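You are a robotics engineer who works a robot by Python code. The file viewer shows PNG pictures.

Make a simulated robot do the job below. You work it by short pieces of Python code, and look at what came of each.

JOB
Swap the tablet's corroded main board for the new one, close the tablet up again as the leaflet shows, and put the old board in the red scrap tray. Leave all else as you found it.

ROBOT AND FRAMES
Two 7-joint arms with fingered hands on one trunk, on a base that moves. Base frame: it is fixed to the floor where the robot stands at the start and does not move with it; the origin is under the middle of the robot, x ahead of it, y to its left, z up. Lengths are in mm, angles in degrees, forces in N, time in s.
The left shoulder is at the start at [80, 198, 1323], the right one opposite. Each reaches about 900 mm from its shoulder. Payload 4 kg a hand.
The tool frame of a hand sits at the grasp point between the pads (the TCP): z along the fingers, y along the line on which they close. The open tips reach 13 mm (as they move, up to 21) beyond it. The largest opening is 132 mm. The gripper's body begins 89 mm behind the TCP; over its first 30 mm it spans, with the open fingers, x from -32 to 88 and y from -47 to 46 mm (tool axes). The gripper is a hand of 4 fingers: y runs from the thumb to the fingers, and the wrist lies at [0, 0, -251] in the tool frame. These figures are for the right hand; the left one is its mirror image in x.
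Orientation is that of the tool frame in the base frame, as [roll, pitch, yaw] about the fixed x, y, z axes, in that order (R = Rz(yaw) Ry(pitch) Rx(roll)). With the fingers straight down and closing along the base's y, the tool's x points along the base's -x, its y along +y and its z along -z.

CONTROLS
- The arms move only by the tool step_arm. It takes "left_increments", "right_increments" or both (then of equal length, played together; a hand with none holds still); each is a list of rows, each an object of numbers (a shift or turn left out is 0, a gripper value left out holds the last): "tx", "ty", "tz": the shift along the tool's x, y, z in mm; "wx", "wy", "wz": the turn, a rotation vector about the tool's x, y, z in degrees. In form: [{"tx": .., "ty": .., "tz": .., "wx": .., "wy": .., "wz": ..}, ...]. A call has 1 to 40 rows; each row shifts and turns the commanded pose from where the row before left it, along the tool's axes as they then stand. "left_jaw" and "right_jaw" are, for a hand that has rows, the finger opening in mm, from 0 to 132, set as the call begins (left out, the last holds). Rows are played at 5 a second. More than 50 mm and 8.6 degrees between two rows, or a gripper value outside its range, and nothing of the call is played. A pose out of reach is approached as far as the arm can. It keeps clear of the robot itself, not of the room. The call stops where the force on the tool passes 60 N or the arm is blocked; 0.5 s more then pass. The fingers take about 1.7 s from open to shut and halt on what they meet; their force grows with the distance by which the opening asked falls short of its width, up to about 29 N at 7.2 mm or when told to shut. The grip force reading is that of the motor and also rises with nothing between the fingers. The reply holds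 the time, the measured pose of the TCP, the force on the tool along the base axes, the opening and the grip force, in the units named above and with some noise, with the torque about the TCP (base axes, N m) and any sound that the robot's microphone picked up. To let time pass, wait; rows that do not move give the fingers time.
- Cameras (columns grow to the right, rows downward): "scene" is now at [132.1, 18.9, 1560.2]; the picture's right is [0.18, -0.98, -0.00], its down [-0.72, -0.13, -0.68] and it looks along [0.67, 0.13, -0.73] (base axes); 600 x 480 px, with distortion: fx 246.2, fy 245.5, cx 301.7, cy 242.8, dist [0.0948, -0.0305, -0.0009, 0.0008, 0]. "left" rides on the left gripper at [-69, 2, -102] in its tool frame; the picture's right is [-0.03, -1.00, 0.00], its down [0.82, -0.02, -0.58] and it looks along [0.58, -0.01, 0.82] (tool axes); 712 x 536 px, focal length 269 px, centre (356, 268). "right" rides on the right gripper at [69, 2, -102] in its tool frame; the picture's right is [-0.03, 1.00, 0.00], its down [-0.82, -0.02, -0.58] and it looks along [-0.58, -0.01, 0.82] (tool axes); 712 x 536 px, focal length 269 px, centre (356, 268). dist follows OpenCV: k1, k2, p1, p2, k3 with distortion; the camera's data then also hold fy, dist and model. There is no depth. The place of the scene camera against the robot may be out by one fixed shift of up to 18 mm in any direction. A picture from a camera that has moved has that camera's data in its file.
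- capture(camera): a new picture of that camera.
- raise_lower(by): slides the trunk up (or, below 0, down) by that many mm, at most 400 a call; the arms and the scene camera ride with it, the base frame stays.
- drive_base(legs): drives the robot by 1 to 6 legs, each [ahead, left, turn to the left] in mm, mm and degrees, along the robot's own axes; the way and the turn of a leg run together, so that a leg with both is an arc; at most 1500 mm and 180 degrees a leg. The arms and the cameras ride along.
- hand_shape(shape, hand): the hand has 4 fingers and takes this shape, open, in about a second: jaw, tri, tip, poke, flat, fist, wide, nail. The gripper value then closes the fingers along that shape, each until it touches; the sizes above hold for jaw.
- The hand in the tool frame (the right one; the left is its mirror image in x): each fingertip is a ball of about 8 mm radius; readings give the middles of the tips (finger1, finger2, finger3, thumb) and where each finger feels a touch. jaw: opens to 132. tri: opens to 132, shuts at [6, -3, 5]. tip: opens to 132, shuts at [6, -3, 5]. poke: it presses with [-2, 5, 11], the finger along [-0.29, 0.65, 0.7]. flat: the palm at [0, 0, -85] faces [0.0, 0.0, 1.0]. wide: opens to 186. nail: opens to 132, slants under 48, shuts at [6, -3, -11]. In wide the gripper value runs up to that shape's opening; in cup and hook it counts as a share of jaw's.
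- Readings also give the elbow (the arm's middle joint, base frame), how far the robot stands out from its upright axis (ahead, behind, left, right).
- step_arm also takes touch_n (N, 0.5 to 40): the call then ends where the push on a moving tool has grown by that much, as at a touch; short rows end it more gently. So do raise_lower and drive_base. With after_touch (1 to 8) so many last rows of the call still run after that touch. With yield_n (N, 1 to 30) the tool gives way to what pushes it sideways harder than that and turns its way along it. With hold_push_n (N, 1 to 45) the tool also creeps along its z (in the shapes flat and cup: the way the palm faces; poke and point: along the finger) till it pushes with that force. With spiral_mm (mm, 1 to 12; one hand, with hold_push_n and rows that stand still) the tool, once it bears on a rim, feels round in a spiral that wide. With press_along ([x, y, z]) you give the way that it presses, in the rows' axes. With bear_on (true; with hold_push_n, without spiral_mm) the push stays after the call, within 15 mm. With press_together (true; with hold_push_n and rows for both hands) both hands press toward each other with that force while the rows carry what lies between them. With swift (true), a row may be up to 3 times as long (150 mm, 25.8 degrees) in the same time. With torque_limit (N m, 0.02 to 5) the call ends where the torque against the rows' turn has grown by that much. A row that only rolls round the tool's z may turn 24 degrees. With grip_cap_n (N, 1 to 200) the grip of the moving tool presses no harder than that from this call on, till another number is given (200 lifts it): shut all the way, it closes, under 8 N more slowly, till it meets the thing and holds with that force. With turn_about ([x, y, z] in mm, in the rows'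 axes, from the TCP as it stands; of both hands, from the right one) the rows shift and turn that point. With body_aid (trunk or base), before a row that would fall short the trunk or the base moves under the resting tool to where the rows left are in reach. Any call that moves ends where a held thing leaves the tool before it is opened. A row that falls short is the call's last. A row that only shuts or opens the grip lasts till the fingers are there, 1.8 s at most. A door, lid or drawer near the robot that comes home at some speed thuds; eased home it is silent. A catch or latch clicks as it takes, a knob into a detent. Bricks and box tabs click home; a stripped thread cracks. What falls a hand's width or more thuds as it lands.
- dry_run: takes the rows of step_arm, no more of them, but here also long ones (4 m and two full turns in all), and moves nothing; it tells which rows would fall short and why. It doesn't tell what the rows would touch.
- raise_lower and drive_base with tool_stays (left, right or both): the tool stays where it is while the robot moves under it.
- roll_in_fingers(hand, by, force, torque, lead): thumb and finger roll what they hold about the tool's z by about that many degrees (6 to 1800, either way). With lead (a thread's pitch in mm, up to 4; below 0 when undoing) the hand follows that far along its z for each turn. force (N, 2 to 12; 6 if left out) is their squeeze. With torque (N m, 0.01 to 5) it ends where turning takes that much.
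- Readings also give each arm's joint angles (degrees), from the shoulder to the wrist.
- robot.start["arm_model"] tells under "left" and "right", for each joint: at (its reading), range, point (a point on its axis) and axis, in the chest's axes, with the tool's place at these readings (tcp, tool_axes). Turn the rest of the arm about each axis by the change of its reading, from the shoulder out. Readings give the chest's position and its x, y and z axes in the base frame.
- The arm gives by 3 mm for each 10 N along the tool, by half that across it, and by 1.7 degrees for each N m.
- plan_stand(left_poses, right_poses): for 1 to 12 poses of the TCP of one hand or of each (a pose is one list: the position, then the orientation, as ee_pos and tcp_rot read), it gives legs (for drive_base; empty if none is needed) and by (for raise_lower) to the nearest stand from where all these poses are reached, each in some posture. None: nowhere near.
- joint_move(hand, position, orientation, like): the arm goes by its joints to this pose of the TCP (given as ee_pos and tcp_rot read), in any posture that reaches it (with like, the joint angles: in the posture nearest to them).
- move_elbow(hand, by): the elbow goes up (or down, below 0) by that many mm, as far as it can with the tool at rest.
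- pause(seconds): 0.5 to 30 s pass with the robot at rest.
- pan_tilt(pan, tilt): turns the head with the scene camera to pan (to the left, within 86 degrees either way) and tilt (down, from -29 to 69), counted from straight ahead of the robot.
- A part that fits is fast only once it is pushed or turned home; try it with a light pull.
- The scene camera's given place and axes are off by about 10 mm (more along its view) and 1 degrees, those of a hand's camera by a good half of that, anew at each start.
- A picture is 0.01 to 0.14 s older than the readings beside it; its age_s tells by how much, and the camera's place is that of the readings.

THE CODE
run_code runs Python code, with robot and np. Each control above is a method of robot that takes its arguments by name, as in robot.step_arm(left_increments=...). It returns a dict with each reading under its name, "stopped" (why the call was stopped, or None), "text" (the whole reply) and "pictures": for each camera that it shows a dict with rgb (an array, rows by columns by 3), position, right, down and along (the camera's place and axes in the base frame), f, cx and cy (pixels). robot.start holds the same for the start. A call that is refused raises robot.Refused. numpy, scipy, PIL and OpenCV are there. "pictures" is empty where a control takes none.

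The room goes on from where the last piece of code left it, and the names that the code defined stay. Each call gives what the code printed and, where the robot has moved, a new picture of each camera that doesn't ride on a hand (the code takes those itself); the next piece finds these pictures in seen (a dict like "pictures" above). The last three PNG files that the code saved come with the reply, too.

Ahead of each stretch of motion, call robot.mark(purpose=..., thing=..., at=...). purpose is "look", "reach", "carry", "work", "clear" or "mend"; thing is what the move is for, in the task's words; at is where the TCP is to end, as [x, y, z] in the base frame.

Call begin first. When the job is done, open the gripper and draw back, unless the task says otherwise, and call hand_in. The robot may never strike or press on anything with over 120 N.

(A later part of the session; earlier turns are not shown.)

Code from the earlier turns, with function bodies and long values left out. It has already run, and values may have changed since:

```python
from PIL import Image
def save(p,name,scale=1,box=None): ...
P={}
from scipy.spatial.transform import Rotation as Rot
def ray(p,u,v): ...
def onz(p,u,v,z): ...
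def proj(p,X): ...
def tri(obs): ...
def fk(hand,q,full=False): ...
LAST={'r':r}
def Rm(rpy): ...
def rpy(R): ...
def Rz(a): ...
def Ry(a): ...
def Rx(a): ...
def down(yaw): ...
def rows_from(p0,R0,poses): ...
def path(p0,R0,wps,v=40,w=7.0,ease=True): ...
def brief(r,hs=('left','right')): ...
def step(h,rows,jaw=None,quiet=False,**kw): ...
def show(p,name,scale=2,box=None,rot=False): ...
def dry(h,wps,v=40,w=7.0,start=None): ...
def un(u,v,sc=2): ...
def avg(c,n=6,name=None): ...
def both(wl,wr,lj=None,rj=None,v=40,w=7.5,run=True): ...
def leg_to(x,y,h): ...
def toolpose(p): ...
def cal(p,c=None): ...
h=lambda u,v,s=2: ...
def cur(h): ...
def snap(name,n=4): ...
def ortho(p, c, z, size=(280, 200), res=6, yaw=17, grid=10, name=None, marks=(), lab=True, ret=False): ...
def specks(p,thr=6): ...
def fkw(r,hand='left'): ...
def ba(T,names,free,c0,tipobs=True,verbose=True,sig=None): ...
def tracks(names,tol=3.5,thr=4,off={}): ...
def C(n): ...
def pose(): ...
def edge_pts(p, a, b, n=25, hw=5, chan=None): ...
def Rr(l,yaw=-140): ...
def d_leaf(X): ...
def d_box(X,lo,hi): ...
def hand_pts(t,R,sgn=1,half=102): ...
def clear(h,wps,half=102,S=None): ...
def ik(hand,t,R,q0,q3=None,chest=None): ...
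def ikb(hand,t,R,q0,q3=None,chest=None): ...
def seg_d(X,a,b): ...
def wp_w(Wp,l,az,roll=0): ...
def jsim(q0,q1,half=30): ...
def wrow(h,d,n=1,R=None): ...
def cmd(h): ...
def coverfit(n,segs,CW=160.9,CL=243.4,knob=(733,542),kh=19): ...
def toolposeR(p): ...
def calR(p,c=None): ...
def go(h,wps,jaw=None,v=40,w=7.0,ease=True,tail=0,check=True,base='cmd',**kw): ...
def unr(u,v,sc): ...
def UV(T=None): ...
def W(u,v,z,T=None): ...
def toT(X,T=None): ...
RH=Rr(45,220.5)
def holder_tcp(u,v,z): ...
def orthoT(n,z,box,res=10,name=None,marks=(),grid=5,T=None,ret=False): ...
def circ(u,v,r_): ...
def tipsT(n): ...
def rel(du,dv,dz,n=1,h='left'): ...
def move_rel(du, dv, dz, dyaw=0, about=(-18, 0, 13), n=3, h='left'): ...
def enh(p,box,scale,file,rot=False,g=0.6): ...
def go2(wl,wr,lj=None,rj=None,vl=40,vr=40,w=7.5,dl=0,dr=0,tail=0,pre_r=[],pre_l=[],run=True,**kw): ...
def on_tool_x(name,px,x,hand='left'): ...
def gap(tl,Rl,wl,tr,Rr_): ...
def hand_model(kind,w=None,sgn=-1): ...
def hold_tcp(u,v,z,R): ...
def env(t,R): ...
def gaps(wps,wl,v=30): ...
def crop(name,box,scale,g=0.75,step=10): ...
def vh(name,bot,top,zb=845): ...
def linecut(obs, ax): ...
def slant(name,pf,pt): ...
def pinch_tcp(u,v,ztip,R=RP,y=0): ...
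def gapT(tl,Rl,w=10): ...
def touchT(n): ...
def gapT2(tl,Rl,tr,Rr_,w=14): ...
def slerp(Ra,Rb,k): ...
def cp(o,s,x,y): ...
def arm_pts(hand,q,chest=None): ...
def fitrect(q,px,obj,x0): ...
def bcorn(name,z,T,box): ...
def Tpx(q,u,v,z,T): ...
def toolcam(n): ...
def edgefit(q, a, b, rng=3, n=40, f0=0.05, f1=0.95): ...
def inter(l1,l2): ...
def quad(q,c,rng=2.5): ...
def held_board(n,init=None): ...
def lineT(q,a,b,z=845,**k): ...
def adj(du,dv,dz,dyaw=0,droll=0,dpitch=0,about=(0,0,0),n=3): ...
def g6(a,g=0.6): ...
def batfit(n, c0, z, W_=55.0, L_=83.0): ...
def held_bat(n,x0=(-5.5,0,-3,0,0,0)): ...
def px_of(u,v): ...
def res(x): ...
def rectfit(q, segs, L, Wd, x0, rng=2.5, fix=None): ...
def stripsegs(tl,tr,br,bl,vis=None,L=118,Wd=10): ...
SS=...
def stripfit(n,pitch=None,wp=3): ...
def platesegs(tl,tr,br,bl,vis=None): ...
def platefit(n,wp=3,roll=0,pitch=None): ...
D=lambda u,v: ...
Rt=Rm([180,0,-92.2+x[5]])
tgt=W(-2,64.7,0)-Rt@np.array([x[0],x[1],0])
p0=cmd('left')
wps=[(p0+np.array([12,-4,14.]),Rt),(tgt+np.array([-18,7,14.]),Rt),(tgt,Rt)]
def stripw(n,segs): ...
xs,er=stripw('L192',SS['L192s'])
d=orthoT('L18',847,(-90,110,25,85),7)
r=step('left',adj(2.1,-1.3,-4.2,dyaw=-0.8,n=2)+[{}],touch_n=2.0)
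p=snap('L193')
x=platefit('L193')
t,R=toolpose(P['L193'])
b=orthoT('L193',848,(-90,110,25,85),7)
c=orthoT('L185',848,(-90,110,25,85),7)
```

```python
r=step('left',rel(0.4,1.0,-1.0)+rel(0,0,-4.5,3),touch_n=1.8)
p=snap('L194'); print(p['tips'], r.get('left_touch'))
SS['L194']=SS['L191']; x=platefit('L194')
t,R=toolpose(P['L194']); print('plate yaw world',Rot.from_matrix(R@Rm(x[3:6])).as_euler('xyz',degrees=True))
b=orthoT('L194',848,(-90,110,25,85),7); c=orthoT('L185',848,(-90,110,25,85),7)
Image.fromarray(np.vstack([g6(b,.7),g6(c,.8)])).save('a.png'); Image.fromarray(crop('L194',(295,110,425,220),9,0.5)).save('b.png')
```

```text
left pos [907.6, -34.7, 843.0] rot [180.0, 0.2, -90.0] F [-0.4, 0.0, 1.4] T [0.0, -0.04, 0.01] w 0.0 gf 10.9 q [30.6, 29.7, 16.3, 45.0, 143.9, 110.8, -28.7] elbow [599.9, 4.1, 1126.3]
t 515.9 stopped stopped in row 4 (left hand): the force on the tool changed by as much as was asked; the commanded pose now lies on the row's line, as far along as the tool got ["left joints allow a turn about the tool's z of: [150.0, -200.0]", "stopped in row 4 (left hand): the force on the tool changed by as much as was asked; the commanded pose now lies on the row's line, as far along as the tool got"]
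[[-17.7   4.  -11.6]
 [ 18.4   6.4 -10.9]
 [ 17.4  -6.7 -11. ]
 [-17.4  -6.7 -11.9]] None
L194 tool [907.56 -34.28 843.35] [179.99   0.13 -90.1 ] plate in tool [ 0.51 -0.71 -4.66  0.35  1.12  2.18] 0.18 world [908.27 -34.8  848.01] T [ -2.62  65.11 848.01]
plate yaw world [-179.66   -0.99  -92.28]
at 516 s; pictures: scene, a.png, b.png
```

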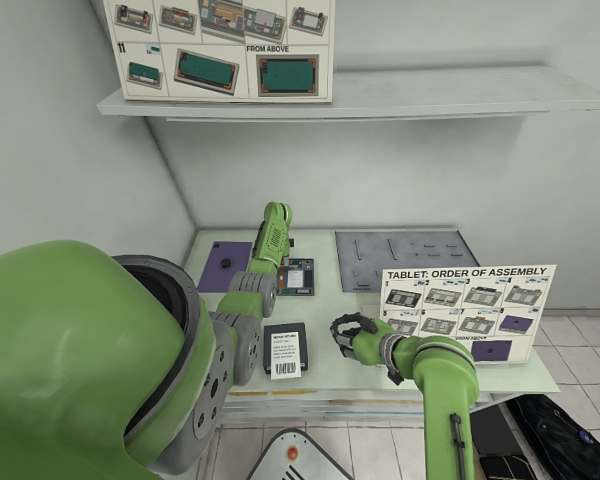

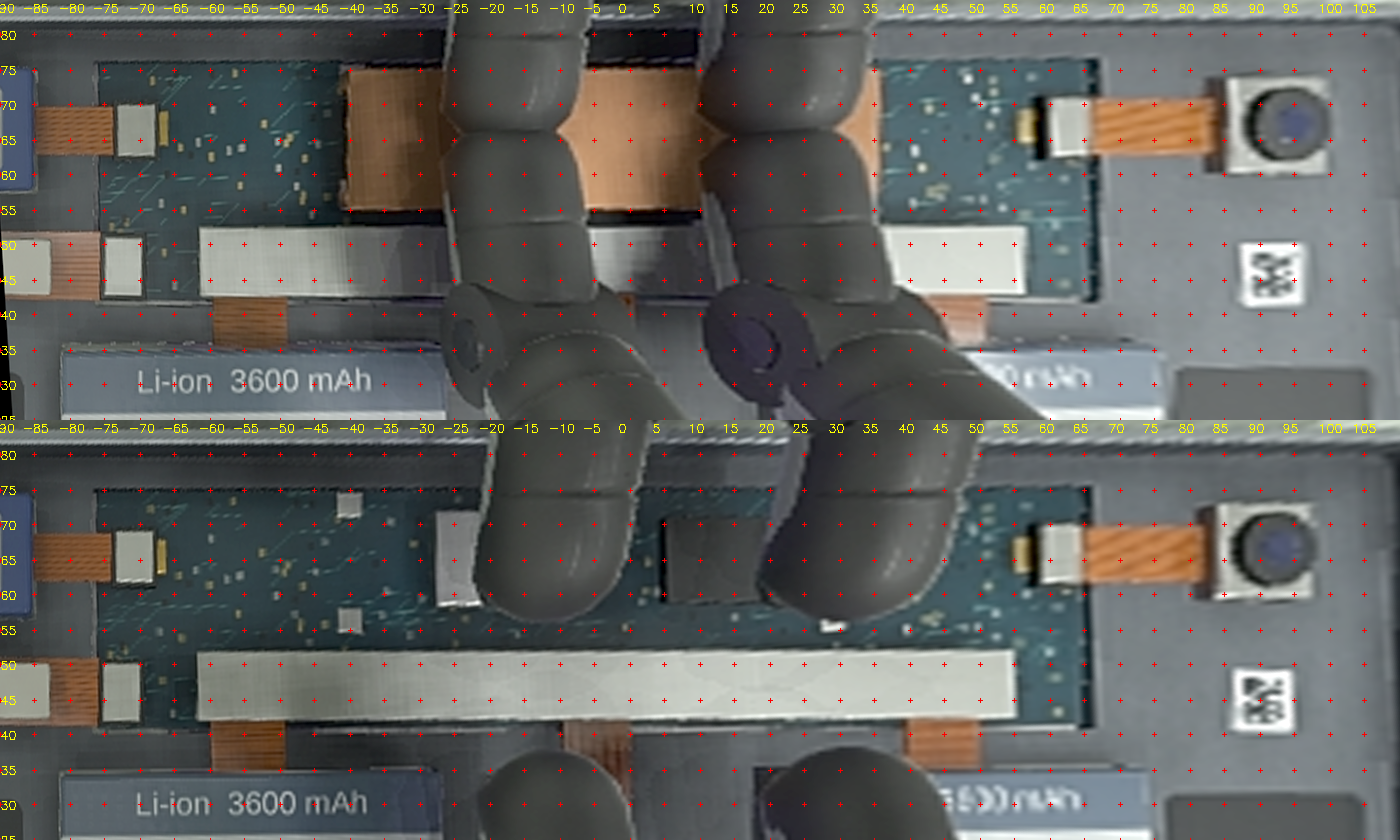

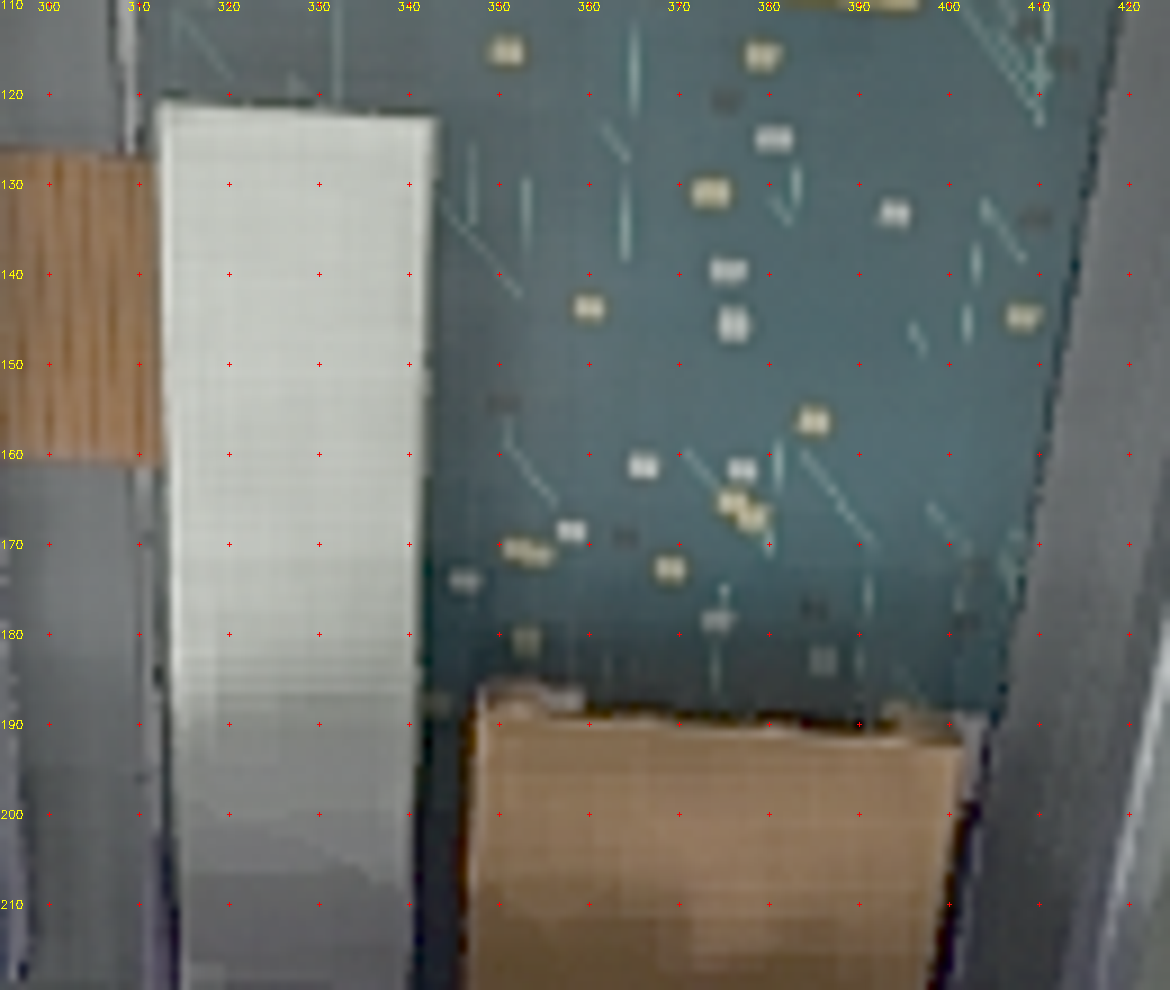

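```python
robot.mark(purpose='work',thing='copper plate',at=W(-2.4,64.5,842.5).round(0).tolist())
r=step('left',rel(0,0.5,0)+[{}]*3,hold_push_n=7)
p=snap('L195'); print(p['tips'], r.get('left_touch'))
SS['L195']=SS['L191']; x=platefit('L195')
Image.fromarray(crop('L195',(295,110,425,220),9,0.5)).save('b.png')
```

```text
left pos [909.4, -36.4, 842.6] rot [-179.5, 0.1, -90.1] F [-2.7, 0.0, 6.7] T [-0.02, -0.14, 0.0] w 0.0 gf 11.5 q [30.6, 30.2, 15.7, 44.7, 144.5, 109.7, -28.2] elbow [601.1, 1.2, 1125.9]
t 516.9 stopped None ["left joints allow a turn about the tool's z of: [150.0, -200.0]", 'heard: snap']
[[-17.7   4.  -11.6]
 [ 18.3   6.  -12.5]
 [ 18.6  -5.  -12.3]
 [-17.4  -6.7 -11.9]] None
L195 tool [908.41 -34.72 842.42] [-179.58    0.16  -90.12] plate in tool [ 0.51 -0.5  -4.99 -0.1   1.16  2.29] 0.14 world [908.87 -35.25 847.42] T [ -2.19  65.74 847.42]
at 517 s; pictures: scene, b.png
```

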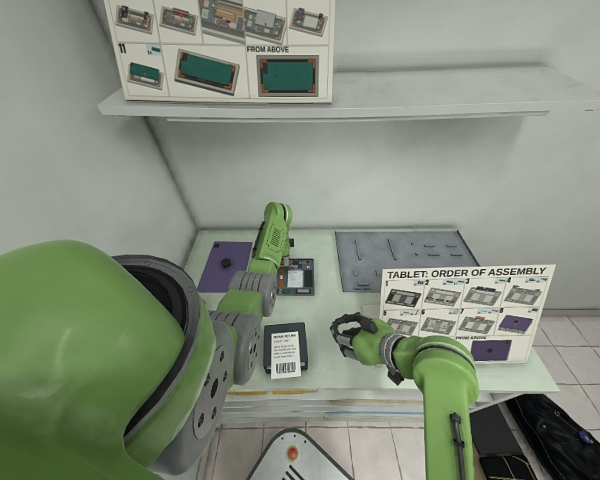

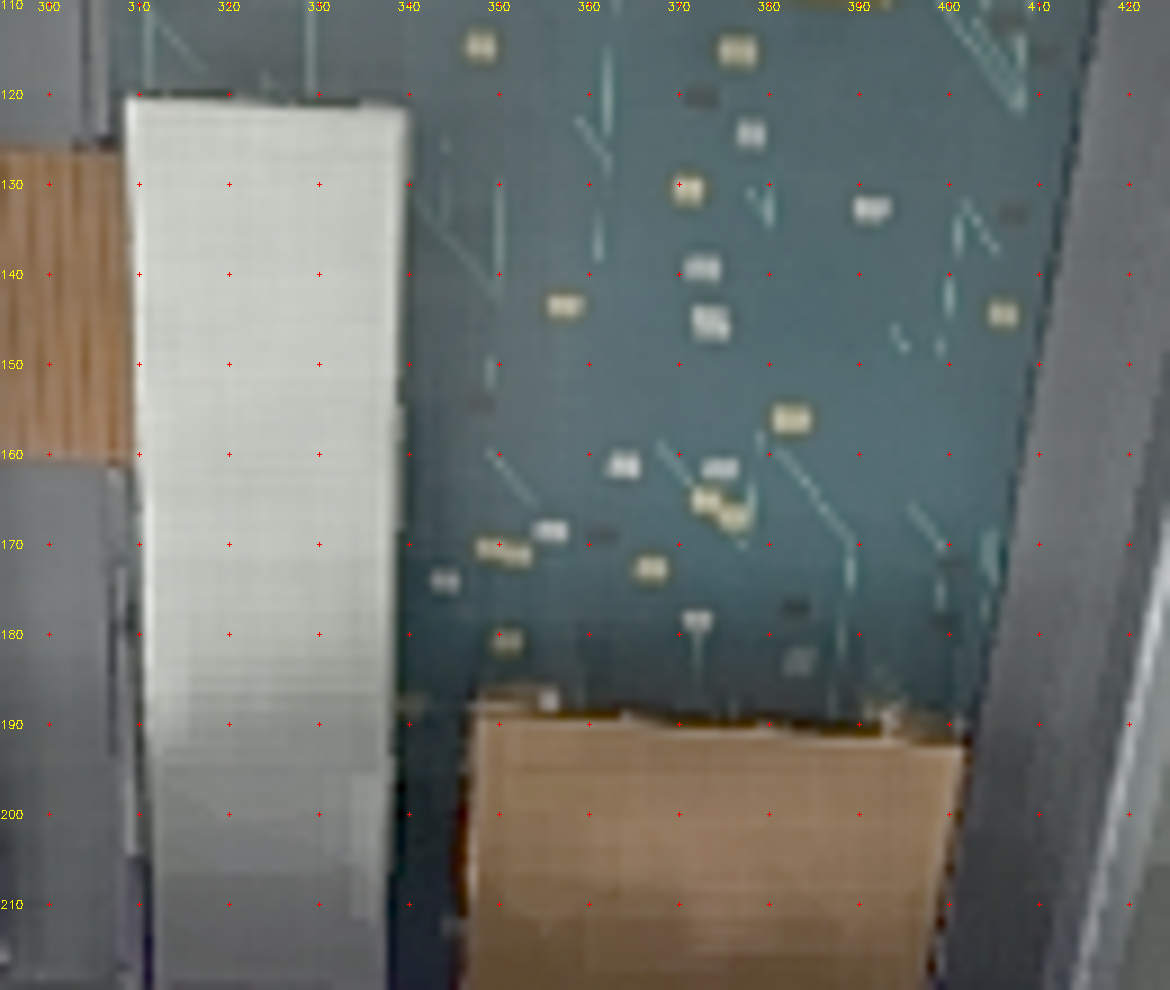

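```python
r=robot.pause(seconds=0.5); LAST['r']=r; brief(r,('left',)); print(r['left_fingertips'], r.get('left_touch')); print(toT(cmd('left')), toT(cur('left')[0]))
p=snap('L196',8); Image.fromarray(crop('L196',(295,180,445,345),7,0.5)).save('a.png')
```

```text
left pos [909.4, -36.4, 842.6] rot [-179.4, 0.1, -90.1] F [-2.5, 0.5, 7.6] T [-0.03, -0.15, 0.03] w 0.0 gf 11.5 q [30.5, 30.2, 15.7, 44.7, 144.4, 109.7, -28.1] elbow [601.1, 1.2, 1125.9]
t 517.4 stopped None []
[[-17.7, 4.0, -11.6], [18.3, 6.0, -12.5], [18.6, -5.0, -12.3], [-17.4, -6.7, -11.9]] None
[ -1.89  64.54 839.42] [ -2.66  65.32 842.39]
at 517 s; pictures: scene, a.png
```

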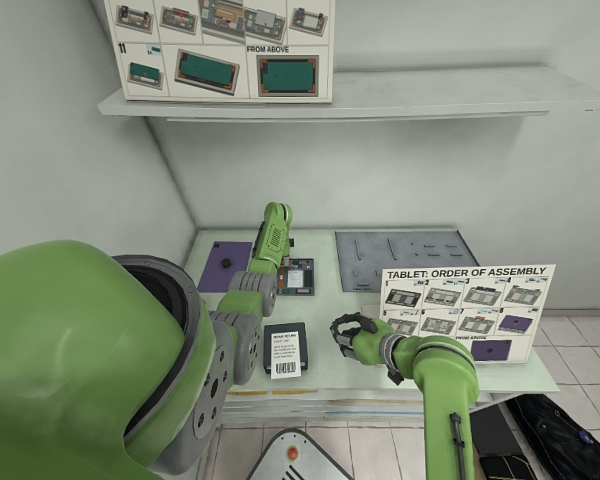

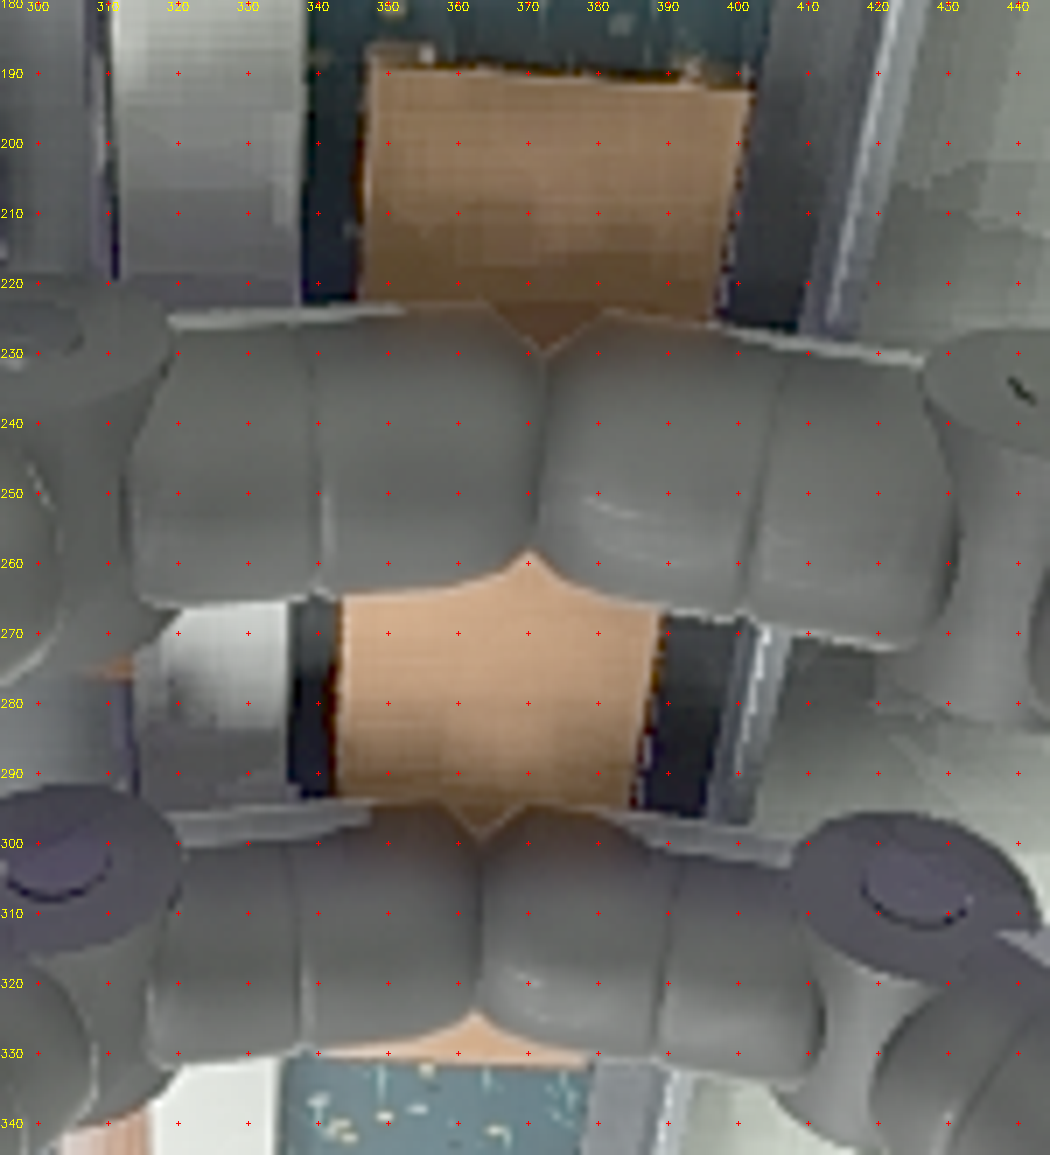

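```python
robot.mark(purpose='clear',thing='copper plate',at=W(-2.4,64.5,856).round(0).tolist())
r=step('left',adj(0,0,2.8,droll=1.0,n=1))
r=step('left',adj(0,0,0.7,droll=1.5,n=1)+[{},{}],jaw=18)
p=snap('L197',6); print(p['tips'], r.get('left_touch'))
Image.fromarray(crop('L197',(295,160,445,345),7,0.5)).save('a.png')
```

```text
left pos [908.5, -36.5, 843.3] rot [-179.1, 0.1, -90.0] F [0.0, 1.1, 3.4] T [-0.09, -0.05, 0.02] w 0.0 gf 11.0 q [30.5, 29.0, 16.5, 46.0, 144.3, 110.0, -28.2] elbow [599.6, 3.3, 1126.6]
t 518.6 stopped None ["left joints allow a turn about the tool's z of: [150.0, -200.0]", 'heard: pop']
left pos [908.5, -36.4, 843.2] rot [-177.6, 0.0, -90.2] F [-1.9, 0.4, 2.1] T [0.02, 0.07, -0.09] w 14.3 gf 0.1 q [30.4, 27.2, 17.1, 48.0, 144.6, 109.2, -27.8] elbow [590.8, 4.6, 1116.7]
t 519.6 stopped None ["left joints allow a turn about the tool's z of: [150.0, -200.0]", 'heard: pop']
[[-18.5  12.6 -15.1]
 [ 17.3  13.3 -13.3]
 [ 17.8 -13.4 -13.1]
 [-18.5 -14.2 -13.8]] [[-21.3, 12.2, -6.2], [16.2, 15.0, -5.4], [21.4, -14.1, -5.9], [-14.5, -16.9, -6.2]]
at 520 s; pictures: scene, a.png
```

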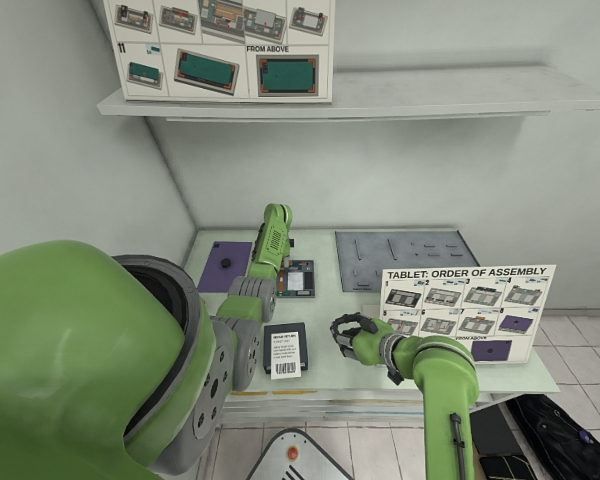

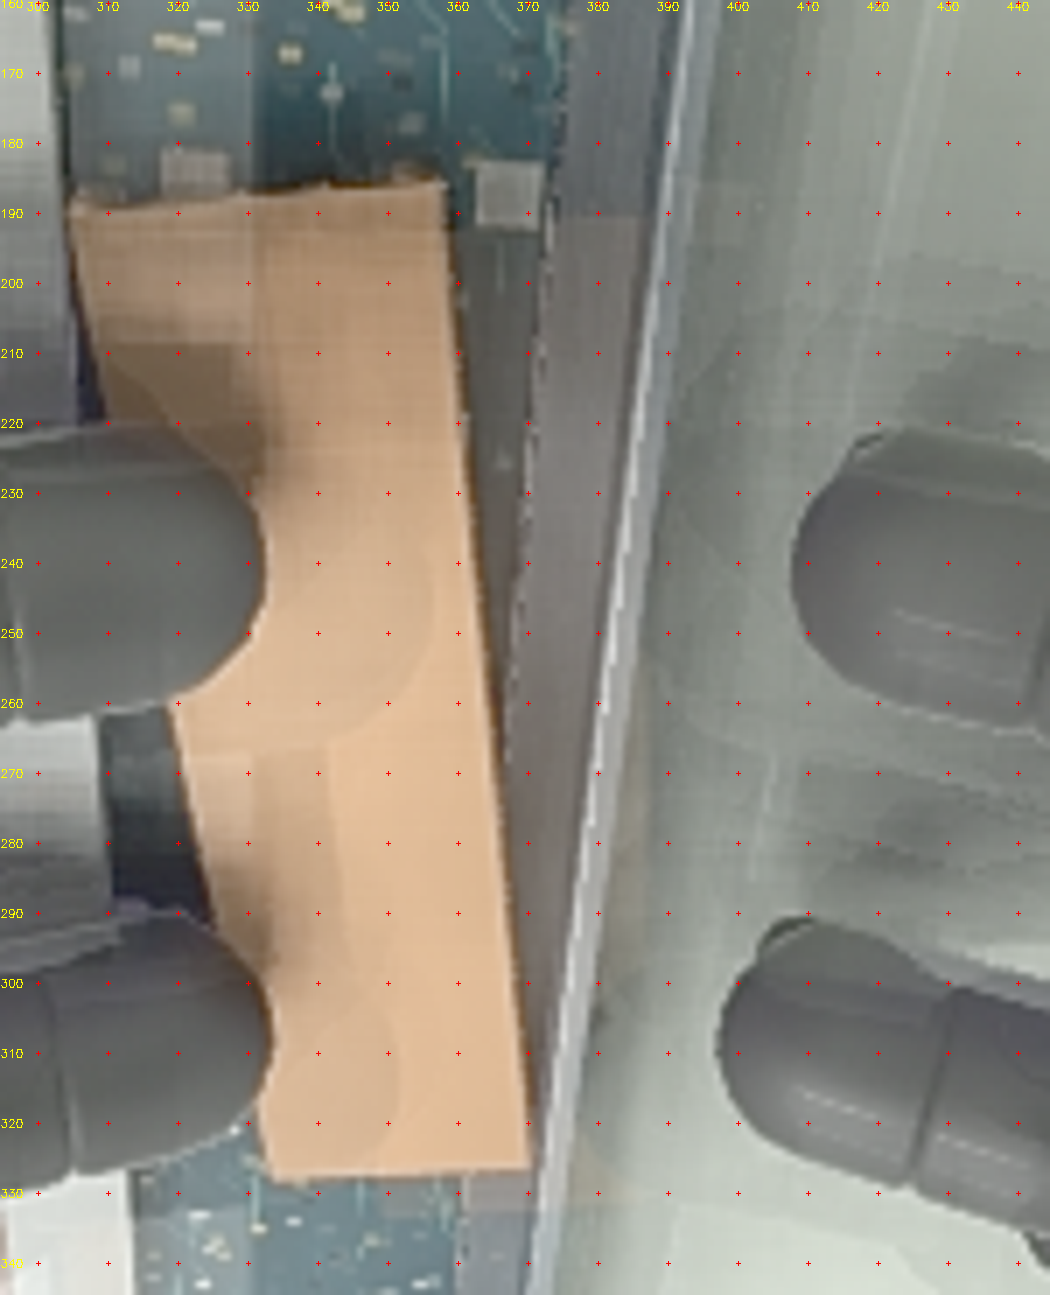

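```python
r=robot.pause(seconds=0.5); LAST['r']=r; brief(r,('left',)); print(r['left_fingertips'], r.get('left_touch')); print(toT(cmd('left')), toT(cur('left')[0]))
p=snap('L198',8); show(p,'a.png',2)
b=orthoT('L198',848,(-90,110,15,95),7); c=orthoT('L185',848,(-90,110,15,95),7)
Image.fromarray(np.vstack([g6(b,.7),g6(c,.8)])).save('b.png')
```

```text
left pos [908.7, -36.5, 845.1] rot [-177.5, 0.0, -90.3] F [1.3, -0.5, 5.0] T [0.03, 0.1, 0.02] w 23.6 gf 0.1 q [30.4, 27.2, 17.4, 48.1, 144.4, 109.5, -28.2] elbow [593.7, 2.7, 1122.7]
t 520.6 stopped None []
[[-18.5, 22.6, -9.6], [18.2, 22.1, -8.3], [18.9, -17.7, -10.9], [-19.1, -17.1, -10.0]] [[-18.6, 23.0, -3.5], [18.0, 21.7, -4.7], None, None]
[ -1.52  64.53 843.42] [ -1.35  66.18 844.59]
at 521 s; pictures: scene, a.png, b.png
```

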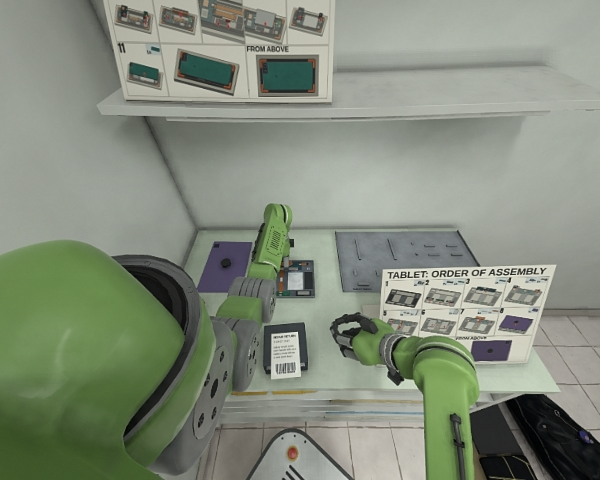

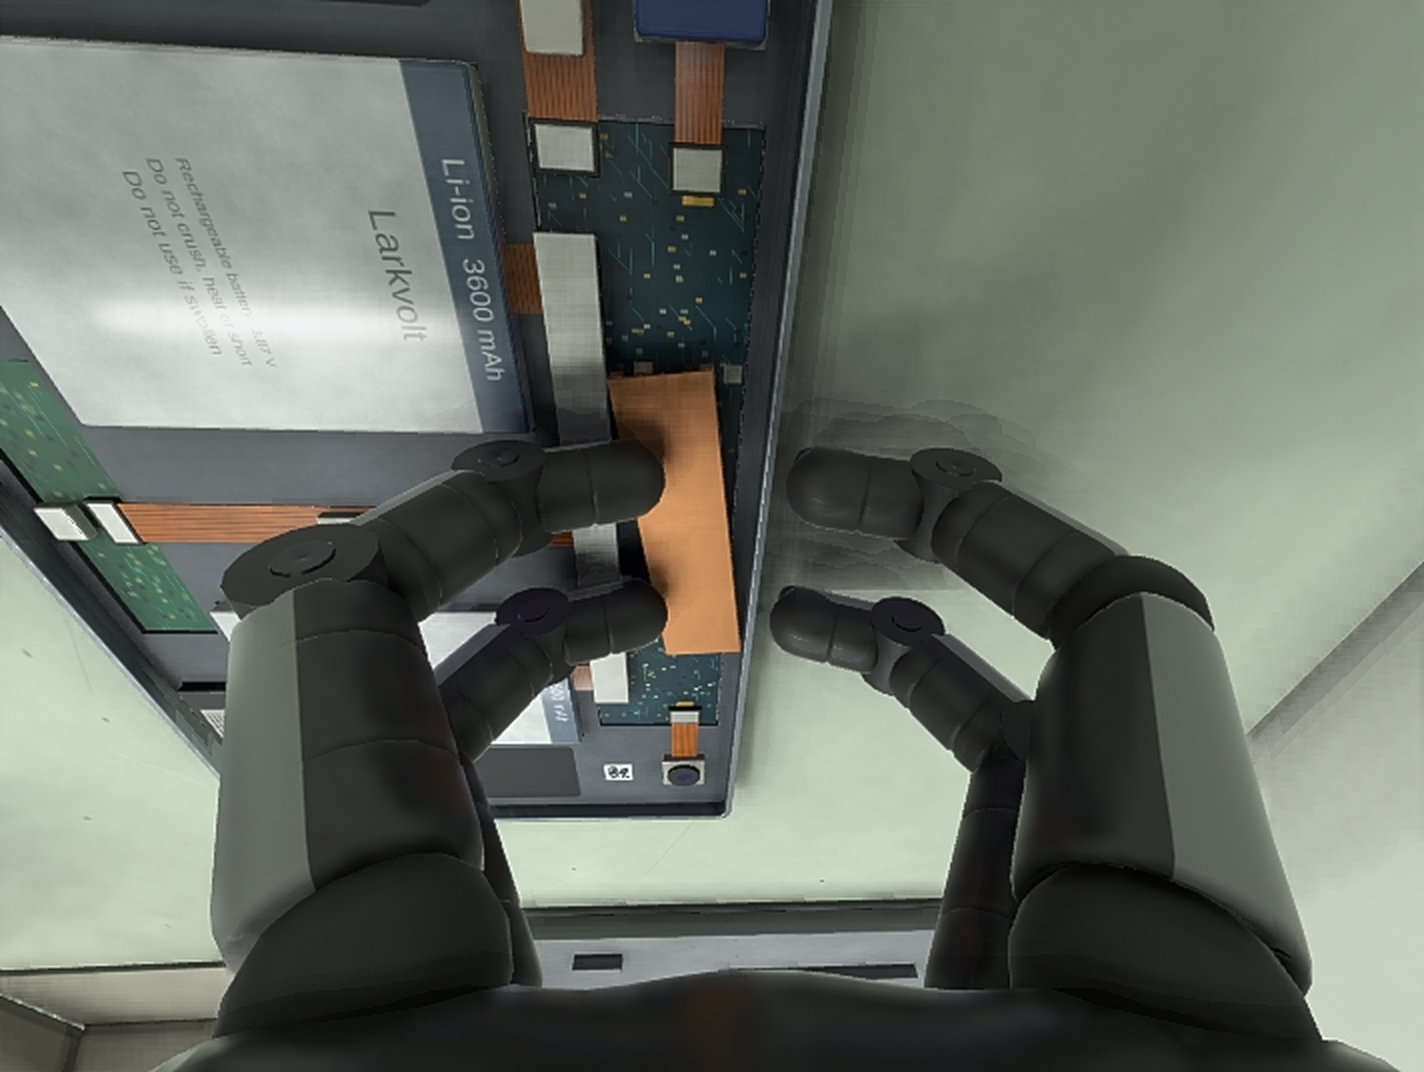

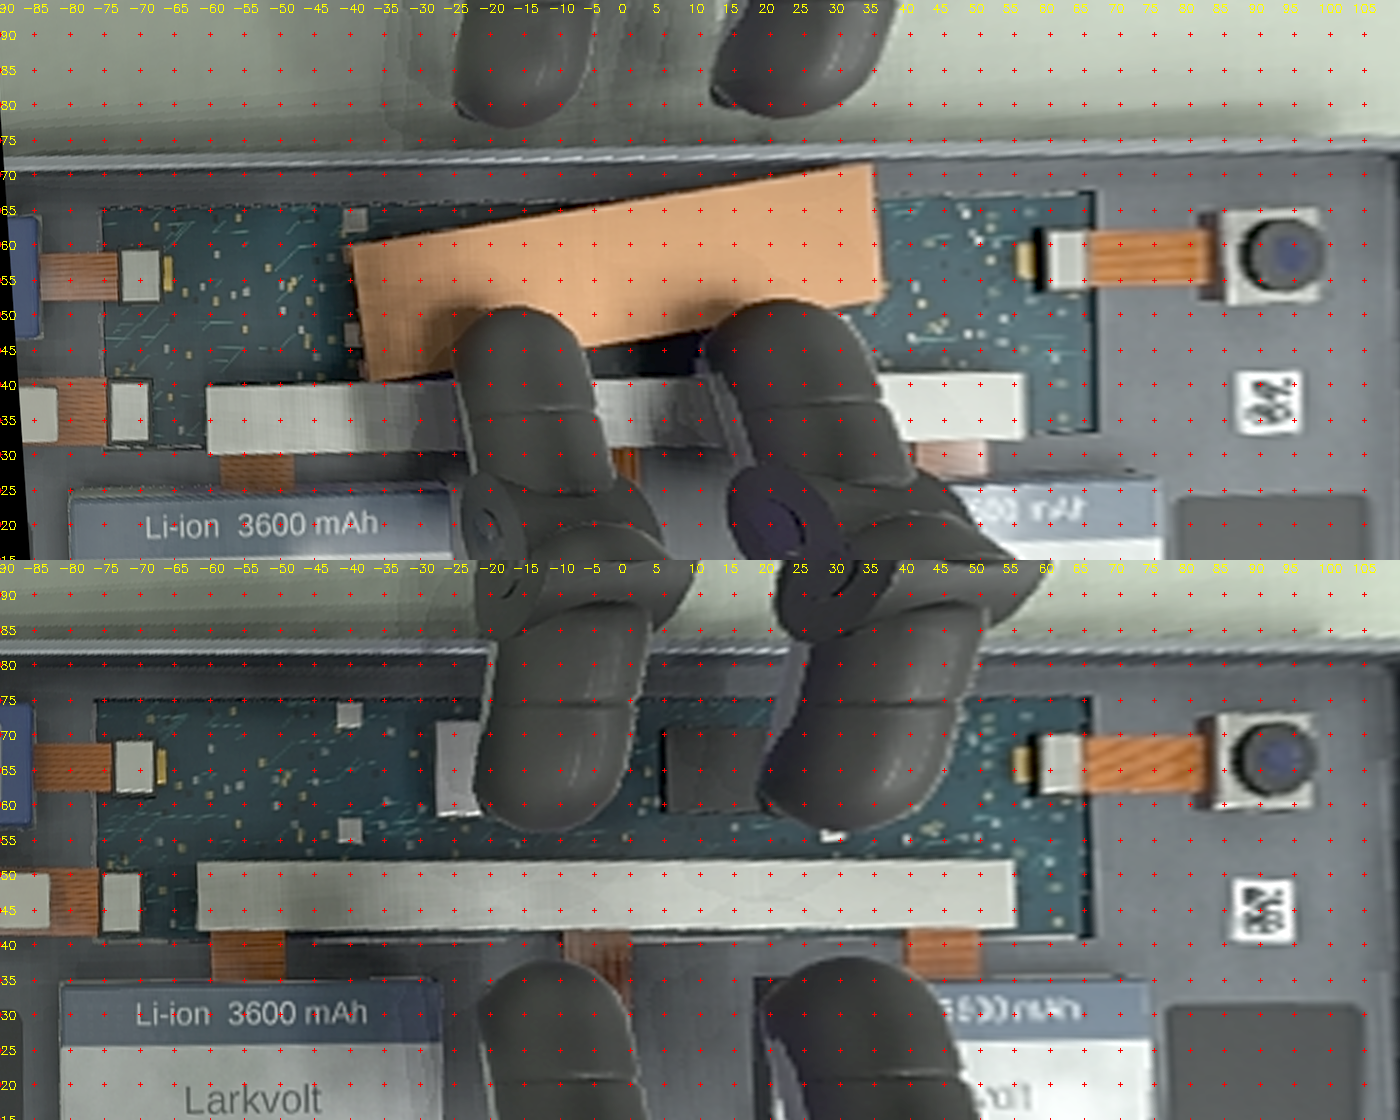

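```python
robot.mark(purpose='mend',thing='copper plate',at=W(-1.5,62,849).round(0).tolist())
r=step('left',adj(0,0,3.6,droll=-1.5,n=1)+rel(0,-3,1.4)+[{},{}],jaw=31)
p=snap('L199',6); print(p['tips'], r.get('left_touch')); show(p,'a.png',2)
b=orthoT('L199',848,(-90,110,15,95),7); c=orthoT('L198',848,(-90,110,15,95),7)
Image.fromarray(np.vstack([g6(b,.7),g6(c,.7)])).save('b.png')
```

```text
left pos [905.6, -37.3, 849.4] rot [-178.6, 0.1, -90.3] F [0.5, 0.3, 0.0] T [0.0, -0.08, 0.03] w 30.6 gf 0.2 q [30.4, 27.0, 18.2, 47.9, 143.3, 111.9, -29.3] elbow [594.6, 3.7, 1122.8]
t 522.6 stopped None ["left joints allow a turn about the tool's z of: [150.0, -200.0]"]
[[-17.9  23.7 -10.3]
 [ 18.   23.  -11.4]
 [ 17.5 -22.6 -11.5]
 [-19.2 -22.9 -10.2]] [[-19.6, 23.9, -3.9], [14.7, 19.1, -4.4], None, None]
at 523 s; pictures: scene, a.png, b.png
```

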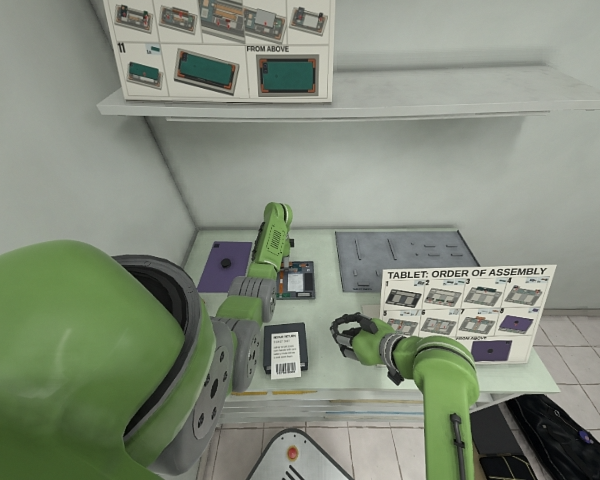

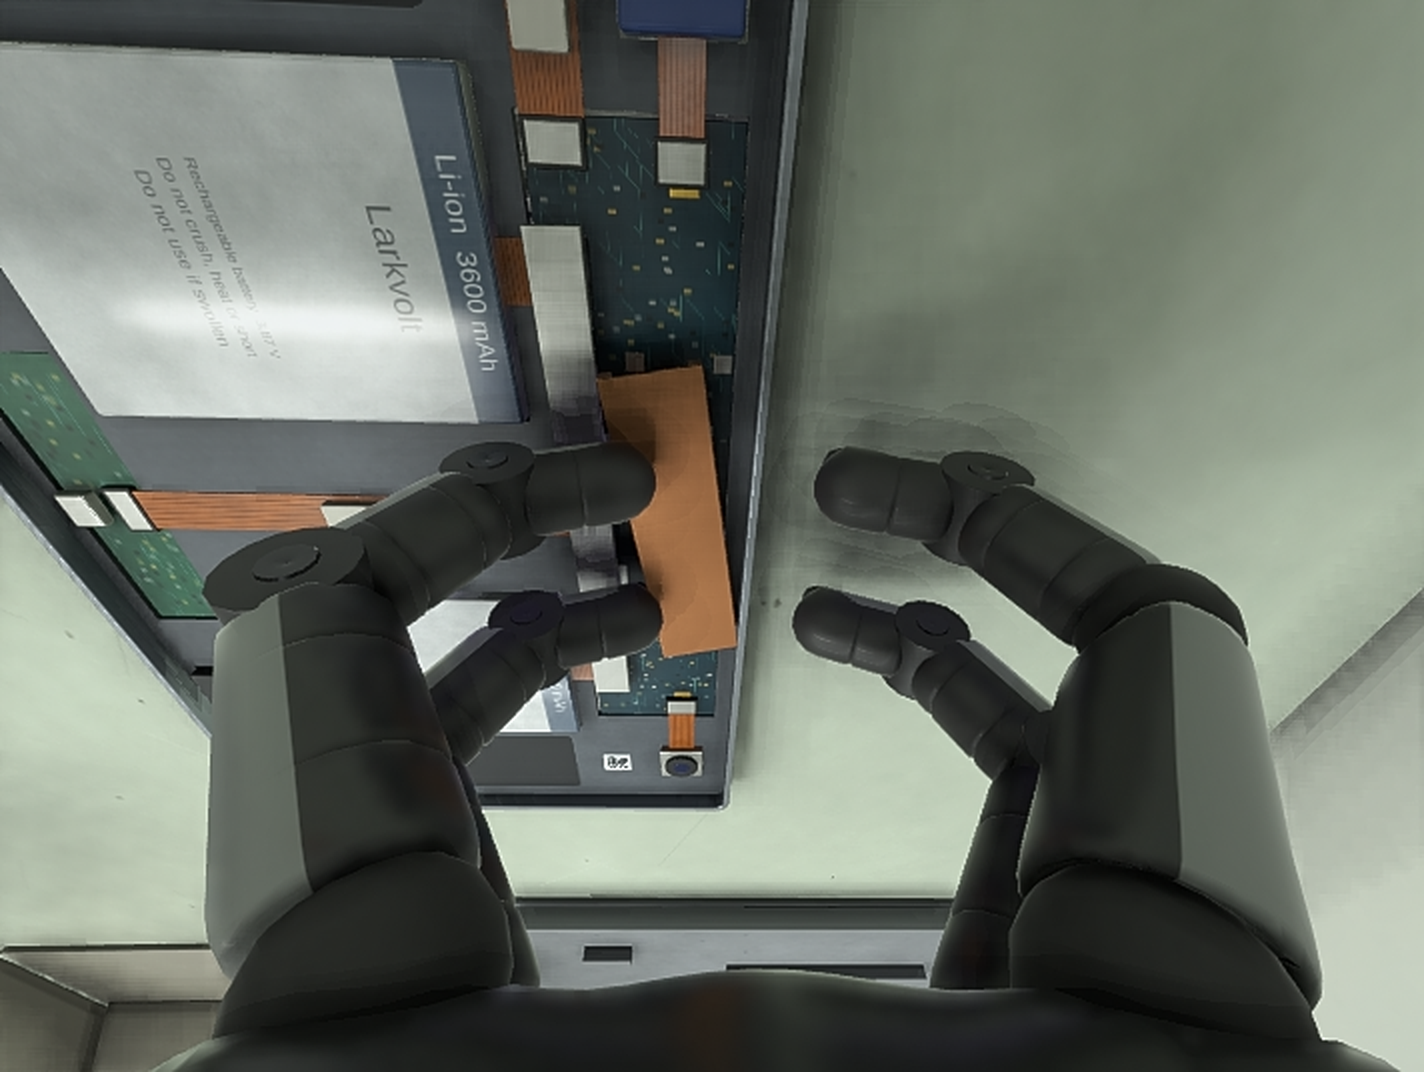

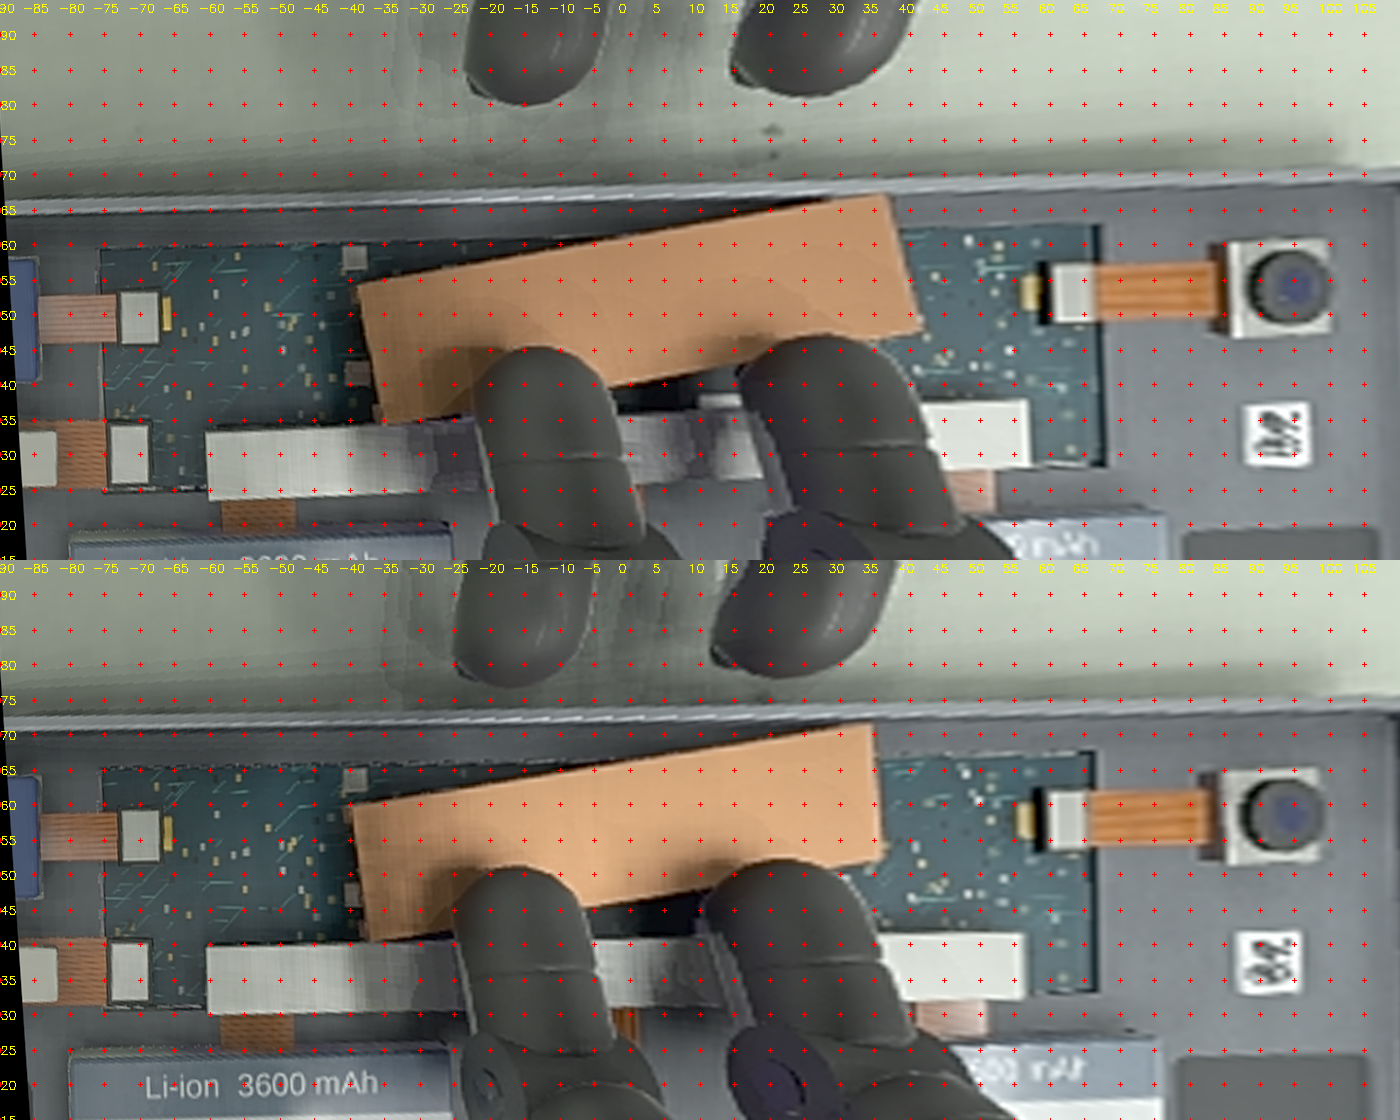

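```python
p=snap('L200',10)
Image.fromarray(crop('L200',(255,160,395,350),7,0.5)).save('a.png')
print(tipsT('L200'), touchT('L200'))
```

```text
[[-17.89  37.98 857.71]
 [ 17.97  39.82 858.75]
 [ 15.99  85.36 859.9 ]
 [-20.7   84.5  858.68]] [[-19.6, 37.9, 851.3], [14.5, 43.8, 851.9], None, None]
at 523 s; pictures: a.png
```

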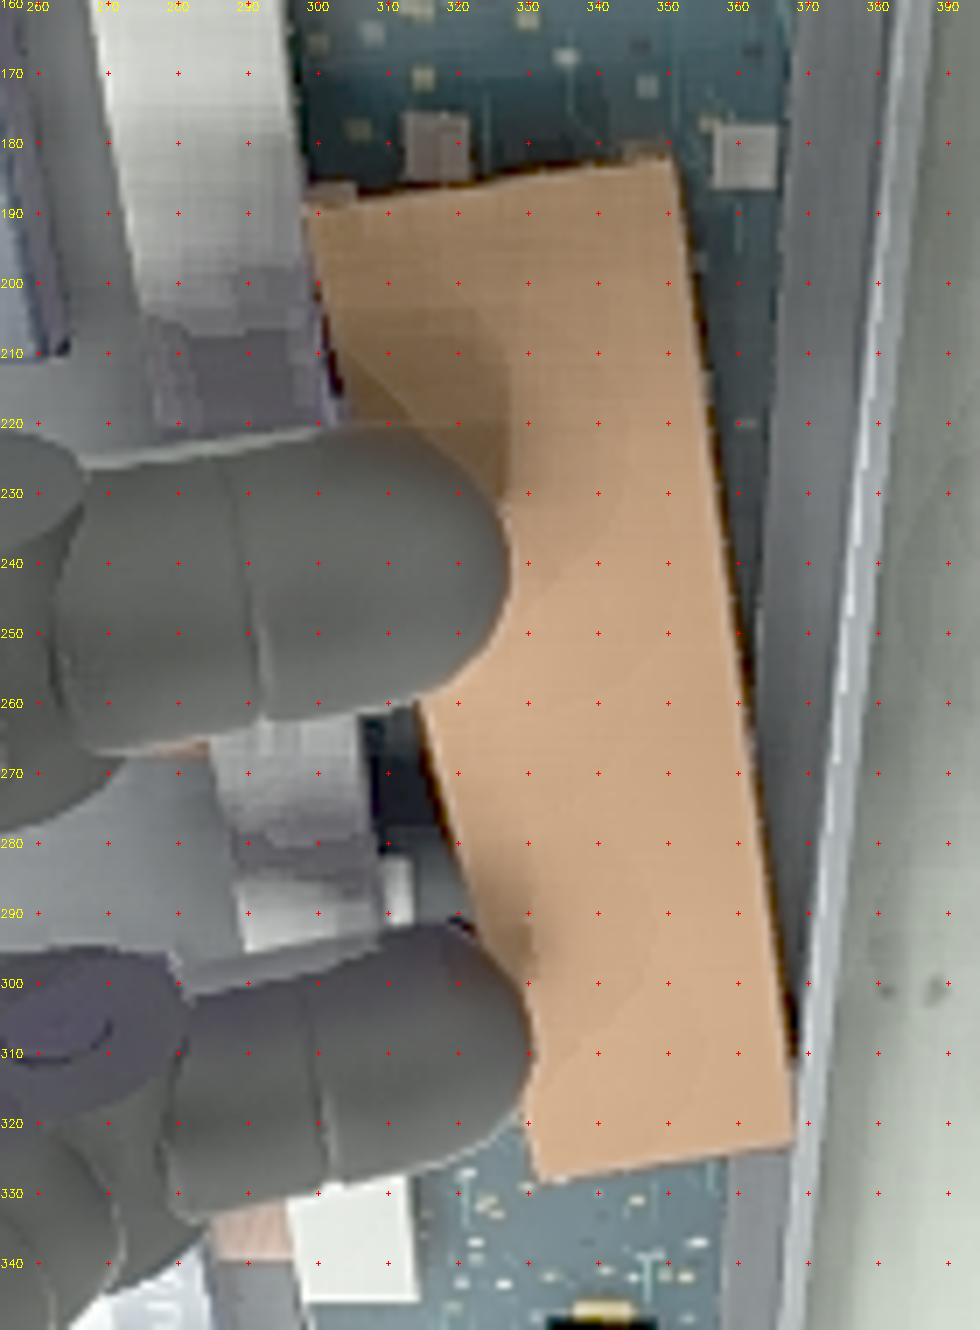

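```python
q=C('L200')
px=[(298.2,189.2),(350.6,182.8),(367.7,322.2),(331.7,327.8)]
obj=[(-37.5,10,0),(-37.5,-10,0),(37.5,-10,0),(37.5,10,0)]
x,e=fitrect(q,px,obj,[893,-35,850,180,0,-82]); print(x,e); print(toT(np.array(obj)@Rm(x[3:]).T+x[:3]))
q=C('L198'); px=[h(608,379),h(713,371),h(738,651),h(666,654)]
x,e=fitrect(q,px,obj,[893,-35,850,180,0,-82]); print(x,e); print(toT(np.array(obj)@Rm(x[3:]).T+x[:3]))
print(RH, Rot.from_matrix(RH).as_euler('xyz',degrees=True))
```

```text
[894.01 -36.78 848.87 176.23  -1.28 -82.25] 0.5639036664592254
[[-35.29  34.6  848.69]
 [-38.72  54.26 847.38]
 [ 35.12  67.28 849.06]
 [ 38.56  47.62 850.37]]
[899.   -36.62 846.01 184.31  -1.03 -83.39] 0.5839495530774457
[[-35.93  40.3  844.58]
 [-39.03  60.   846.09]
 [ 35.06  71.56 847.44]
 [ 38.16  51.86 845.93]]
[[-0.54 -0.65  0.54]
 [-0.46  0.76  0.46]
 [-0.71  0.   -0.71]] [-180.    45.  -139.5]
at 523 s; pictures: none, as the robot has not moved
```

```python
r=step('left',rel(0,-4.2,0,2)+[{}])
p=snap('L201',6); print(p['tips'], touchT('L201')); print(tipsT('L201'))
b=orthoT('L201',848,(-90,110,10,90),7); c=orthoT('L200',848,(-90,110,10,90),7)
Image.fromarray(np.vstack([g6(b,.7),g6(c,.7)])).save('b.png')
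```

```text
left pos [901.0, -36.6, 848.3] rot [-178.8, 0.1, -90.3] F [-0.2, 0.0, 0.0] T [0.04, 0.01, 0.0] w 30.6 gf 0.0 q [30.4, 26.0, 18.7, 48.6, 143.0, 112.3, -29.6] elbow [591.2, 3.3, 1118.1]
t 523.3 stopped None ["left joints allow a turn about the tool's z of: [150.0, -200.0]"]
[[-17.8  22.8 -11. ]
 [ 18.   23.  -11.4]
 [ 17.5 -22.6 -11.5]
 [-19.2 -22.9 -10.2]] [[-20.5, 33.6, 851.8], [14.9, 39.6, 852.6], None, None]
[[-18.24  34.53 858.85]
 [ 17.55  35.53 859.16]
 [ 15.51  81.07 860.22]
 [-21.18  80.16 859.02]]
at 524 s; pictures: scene, b.png
```

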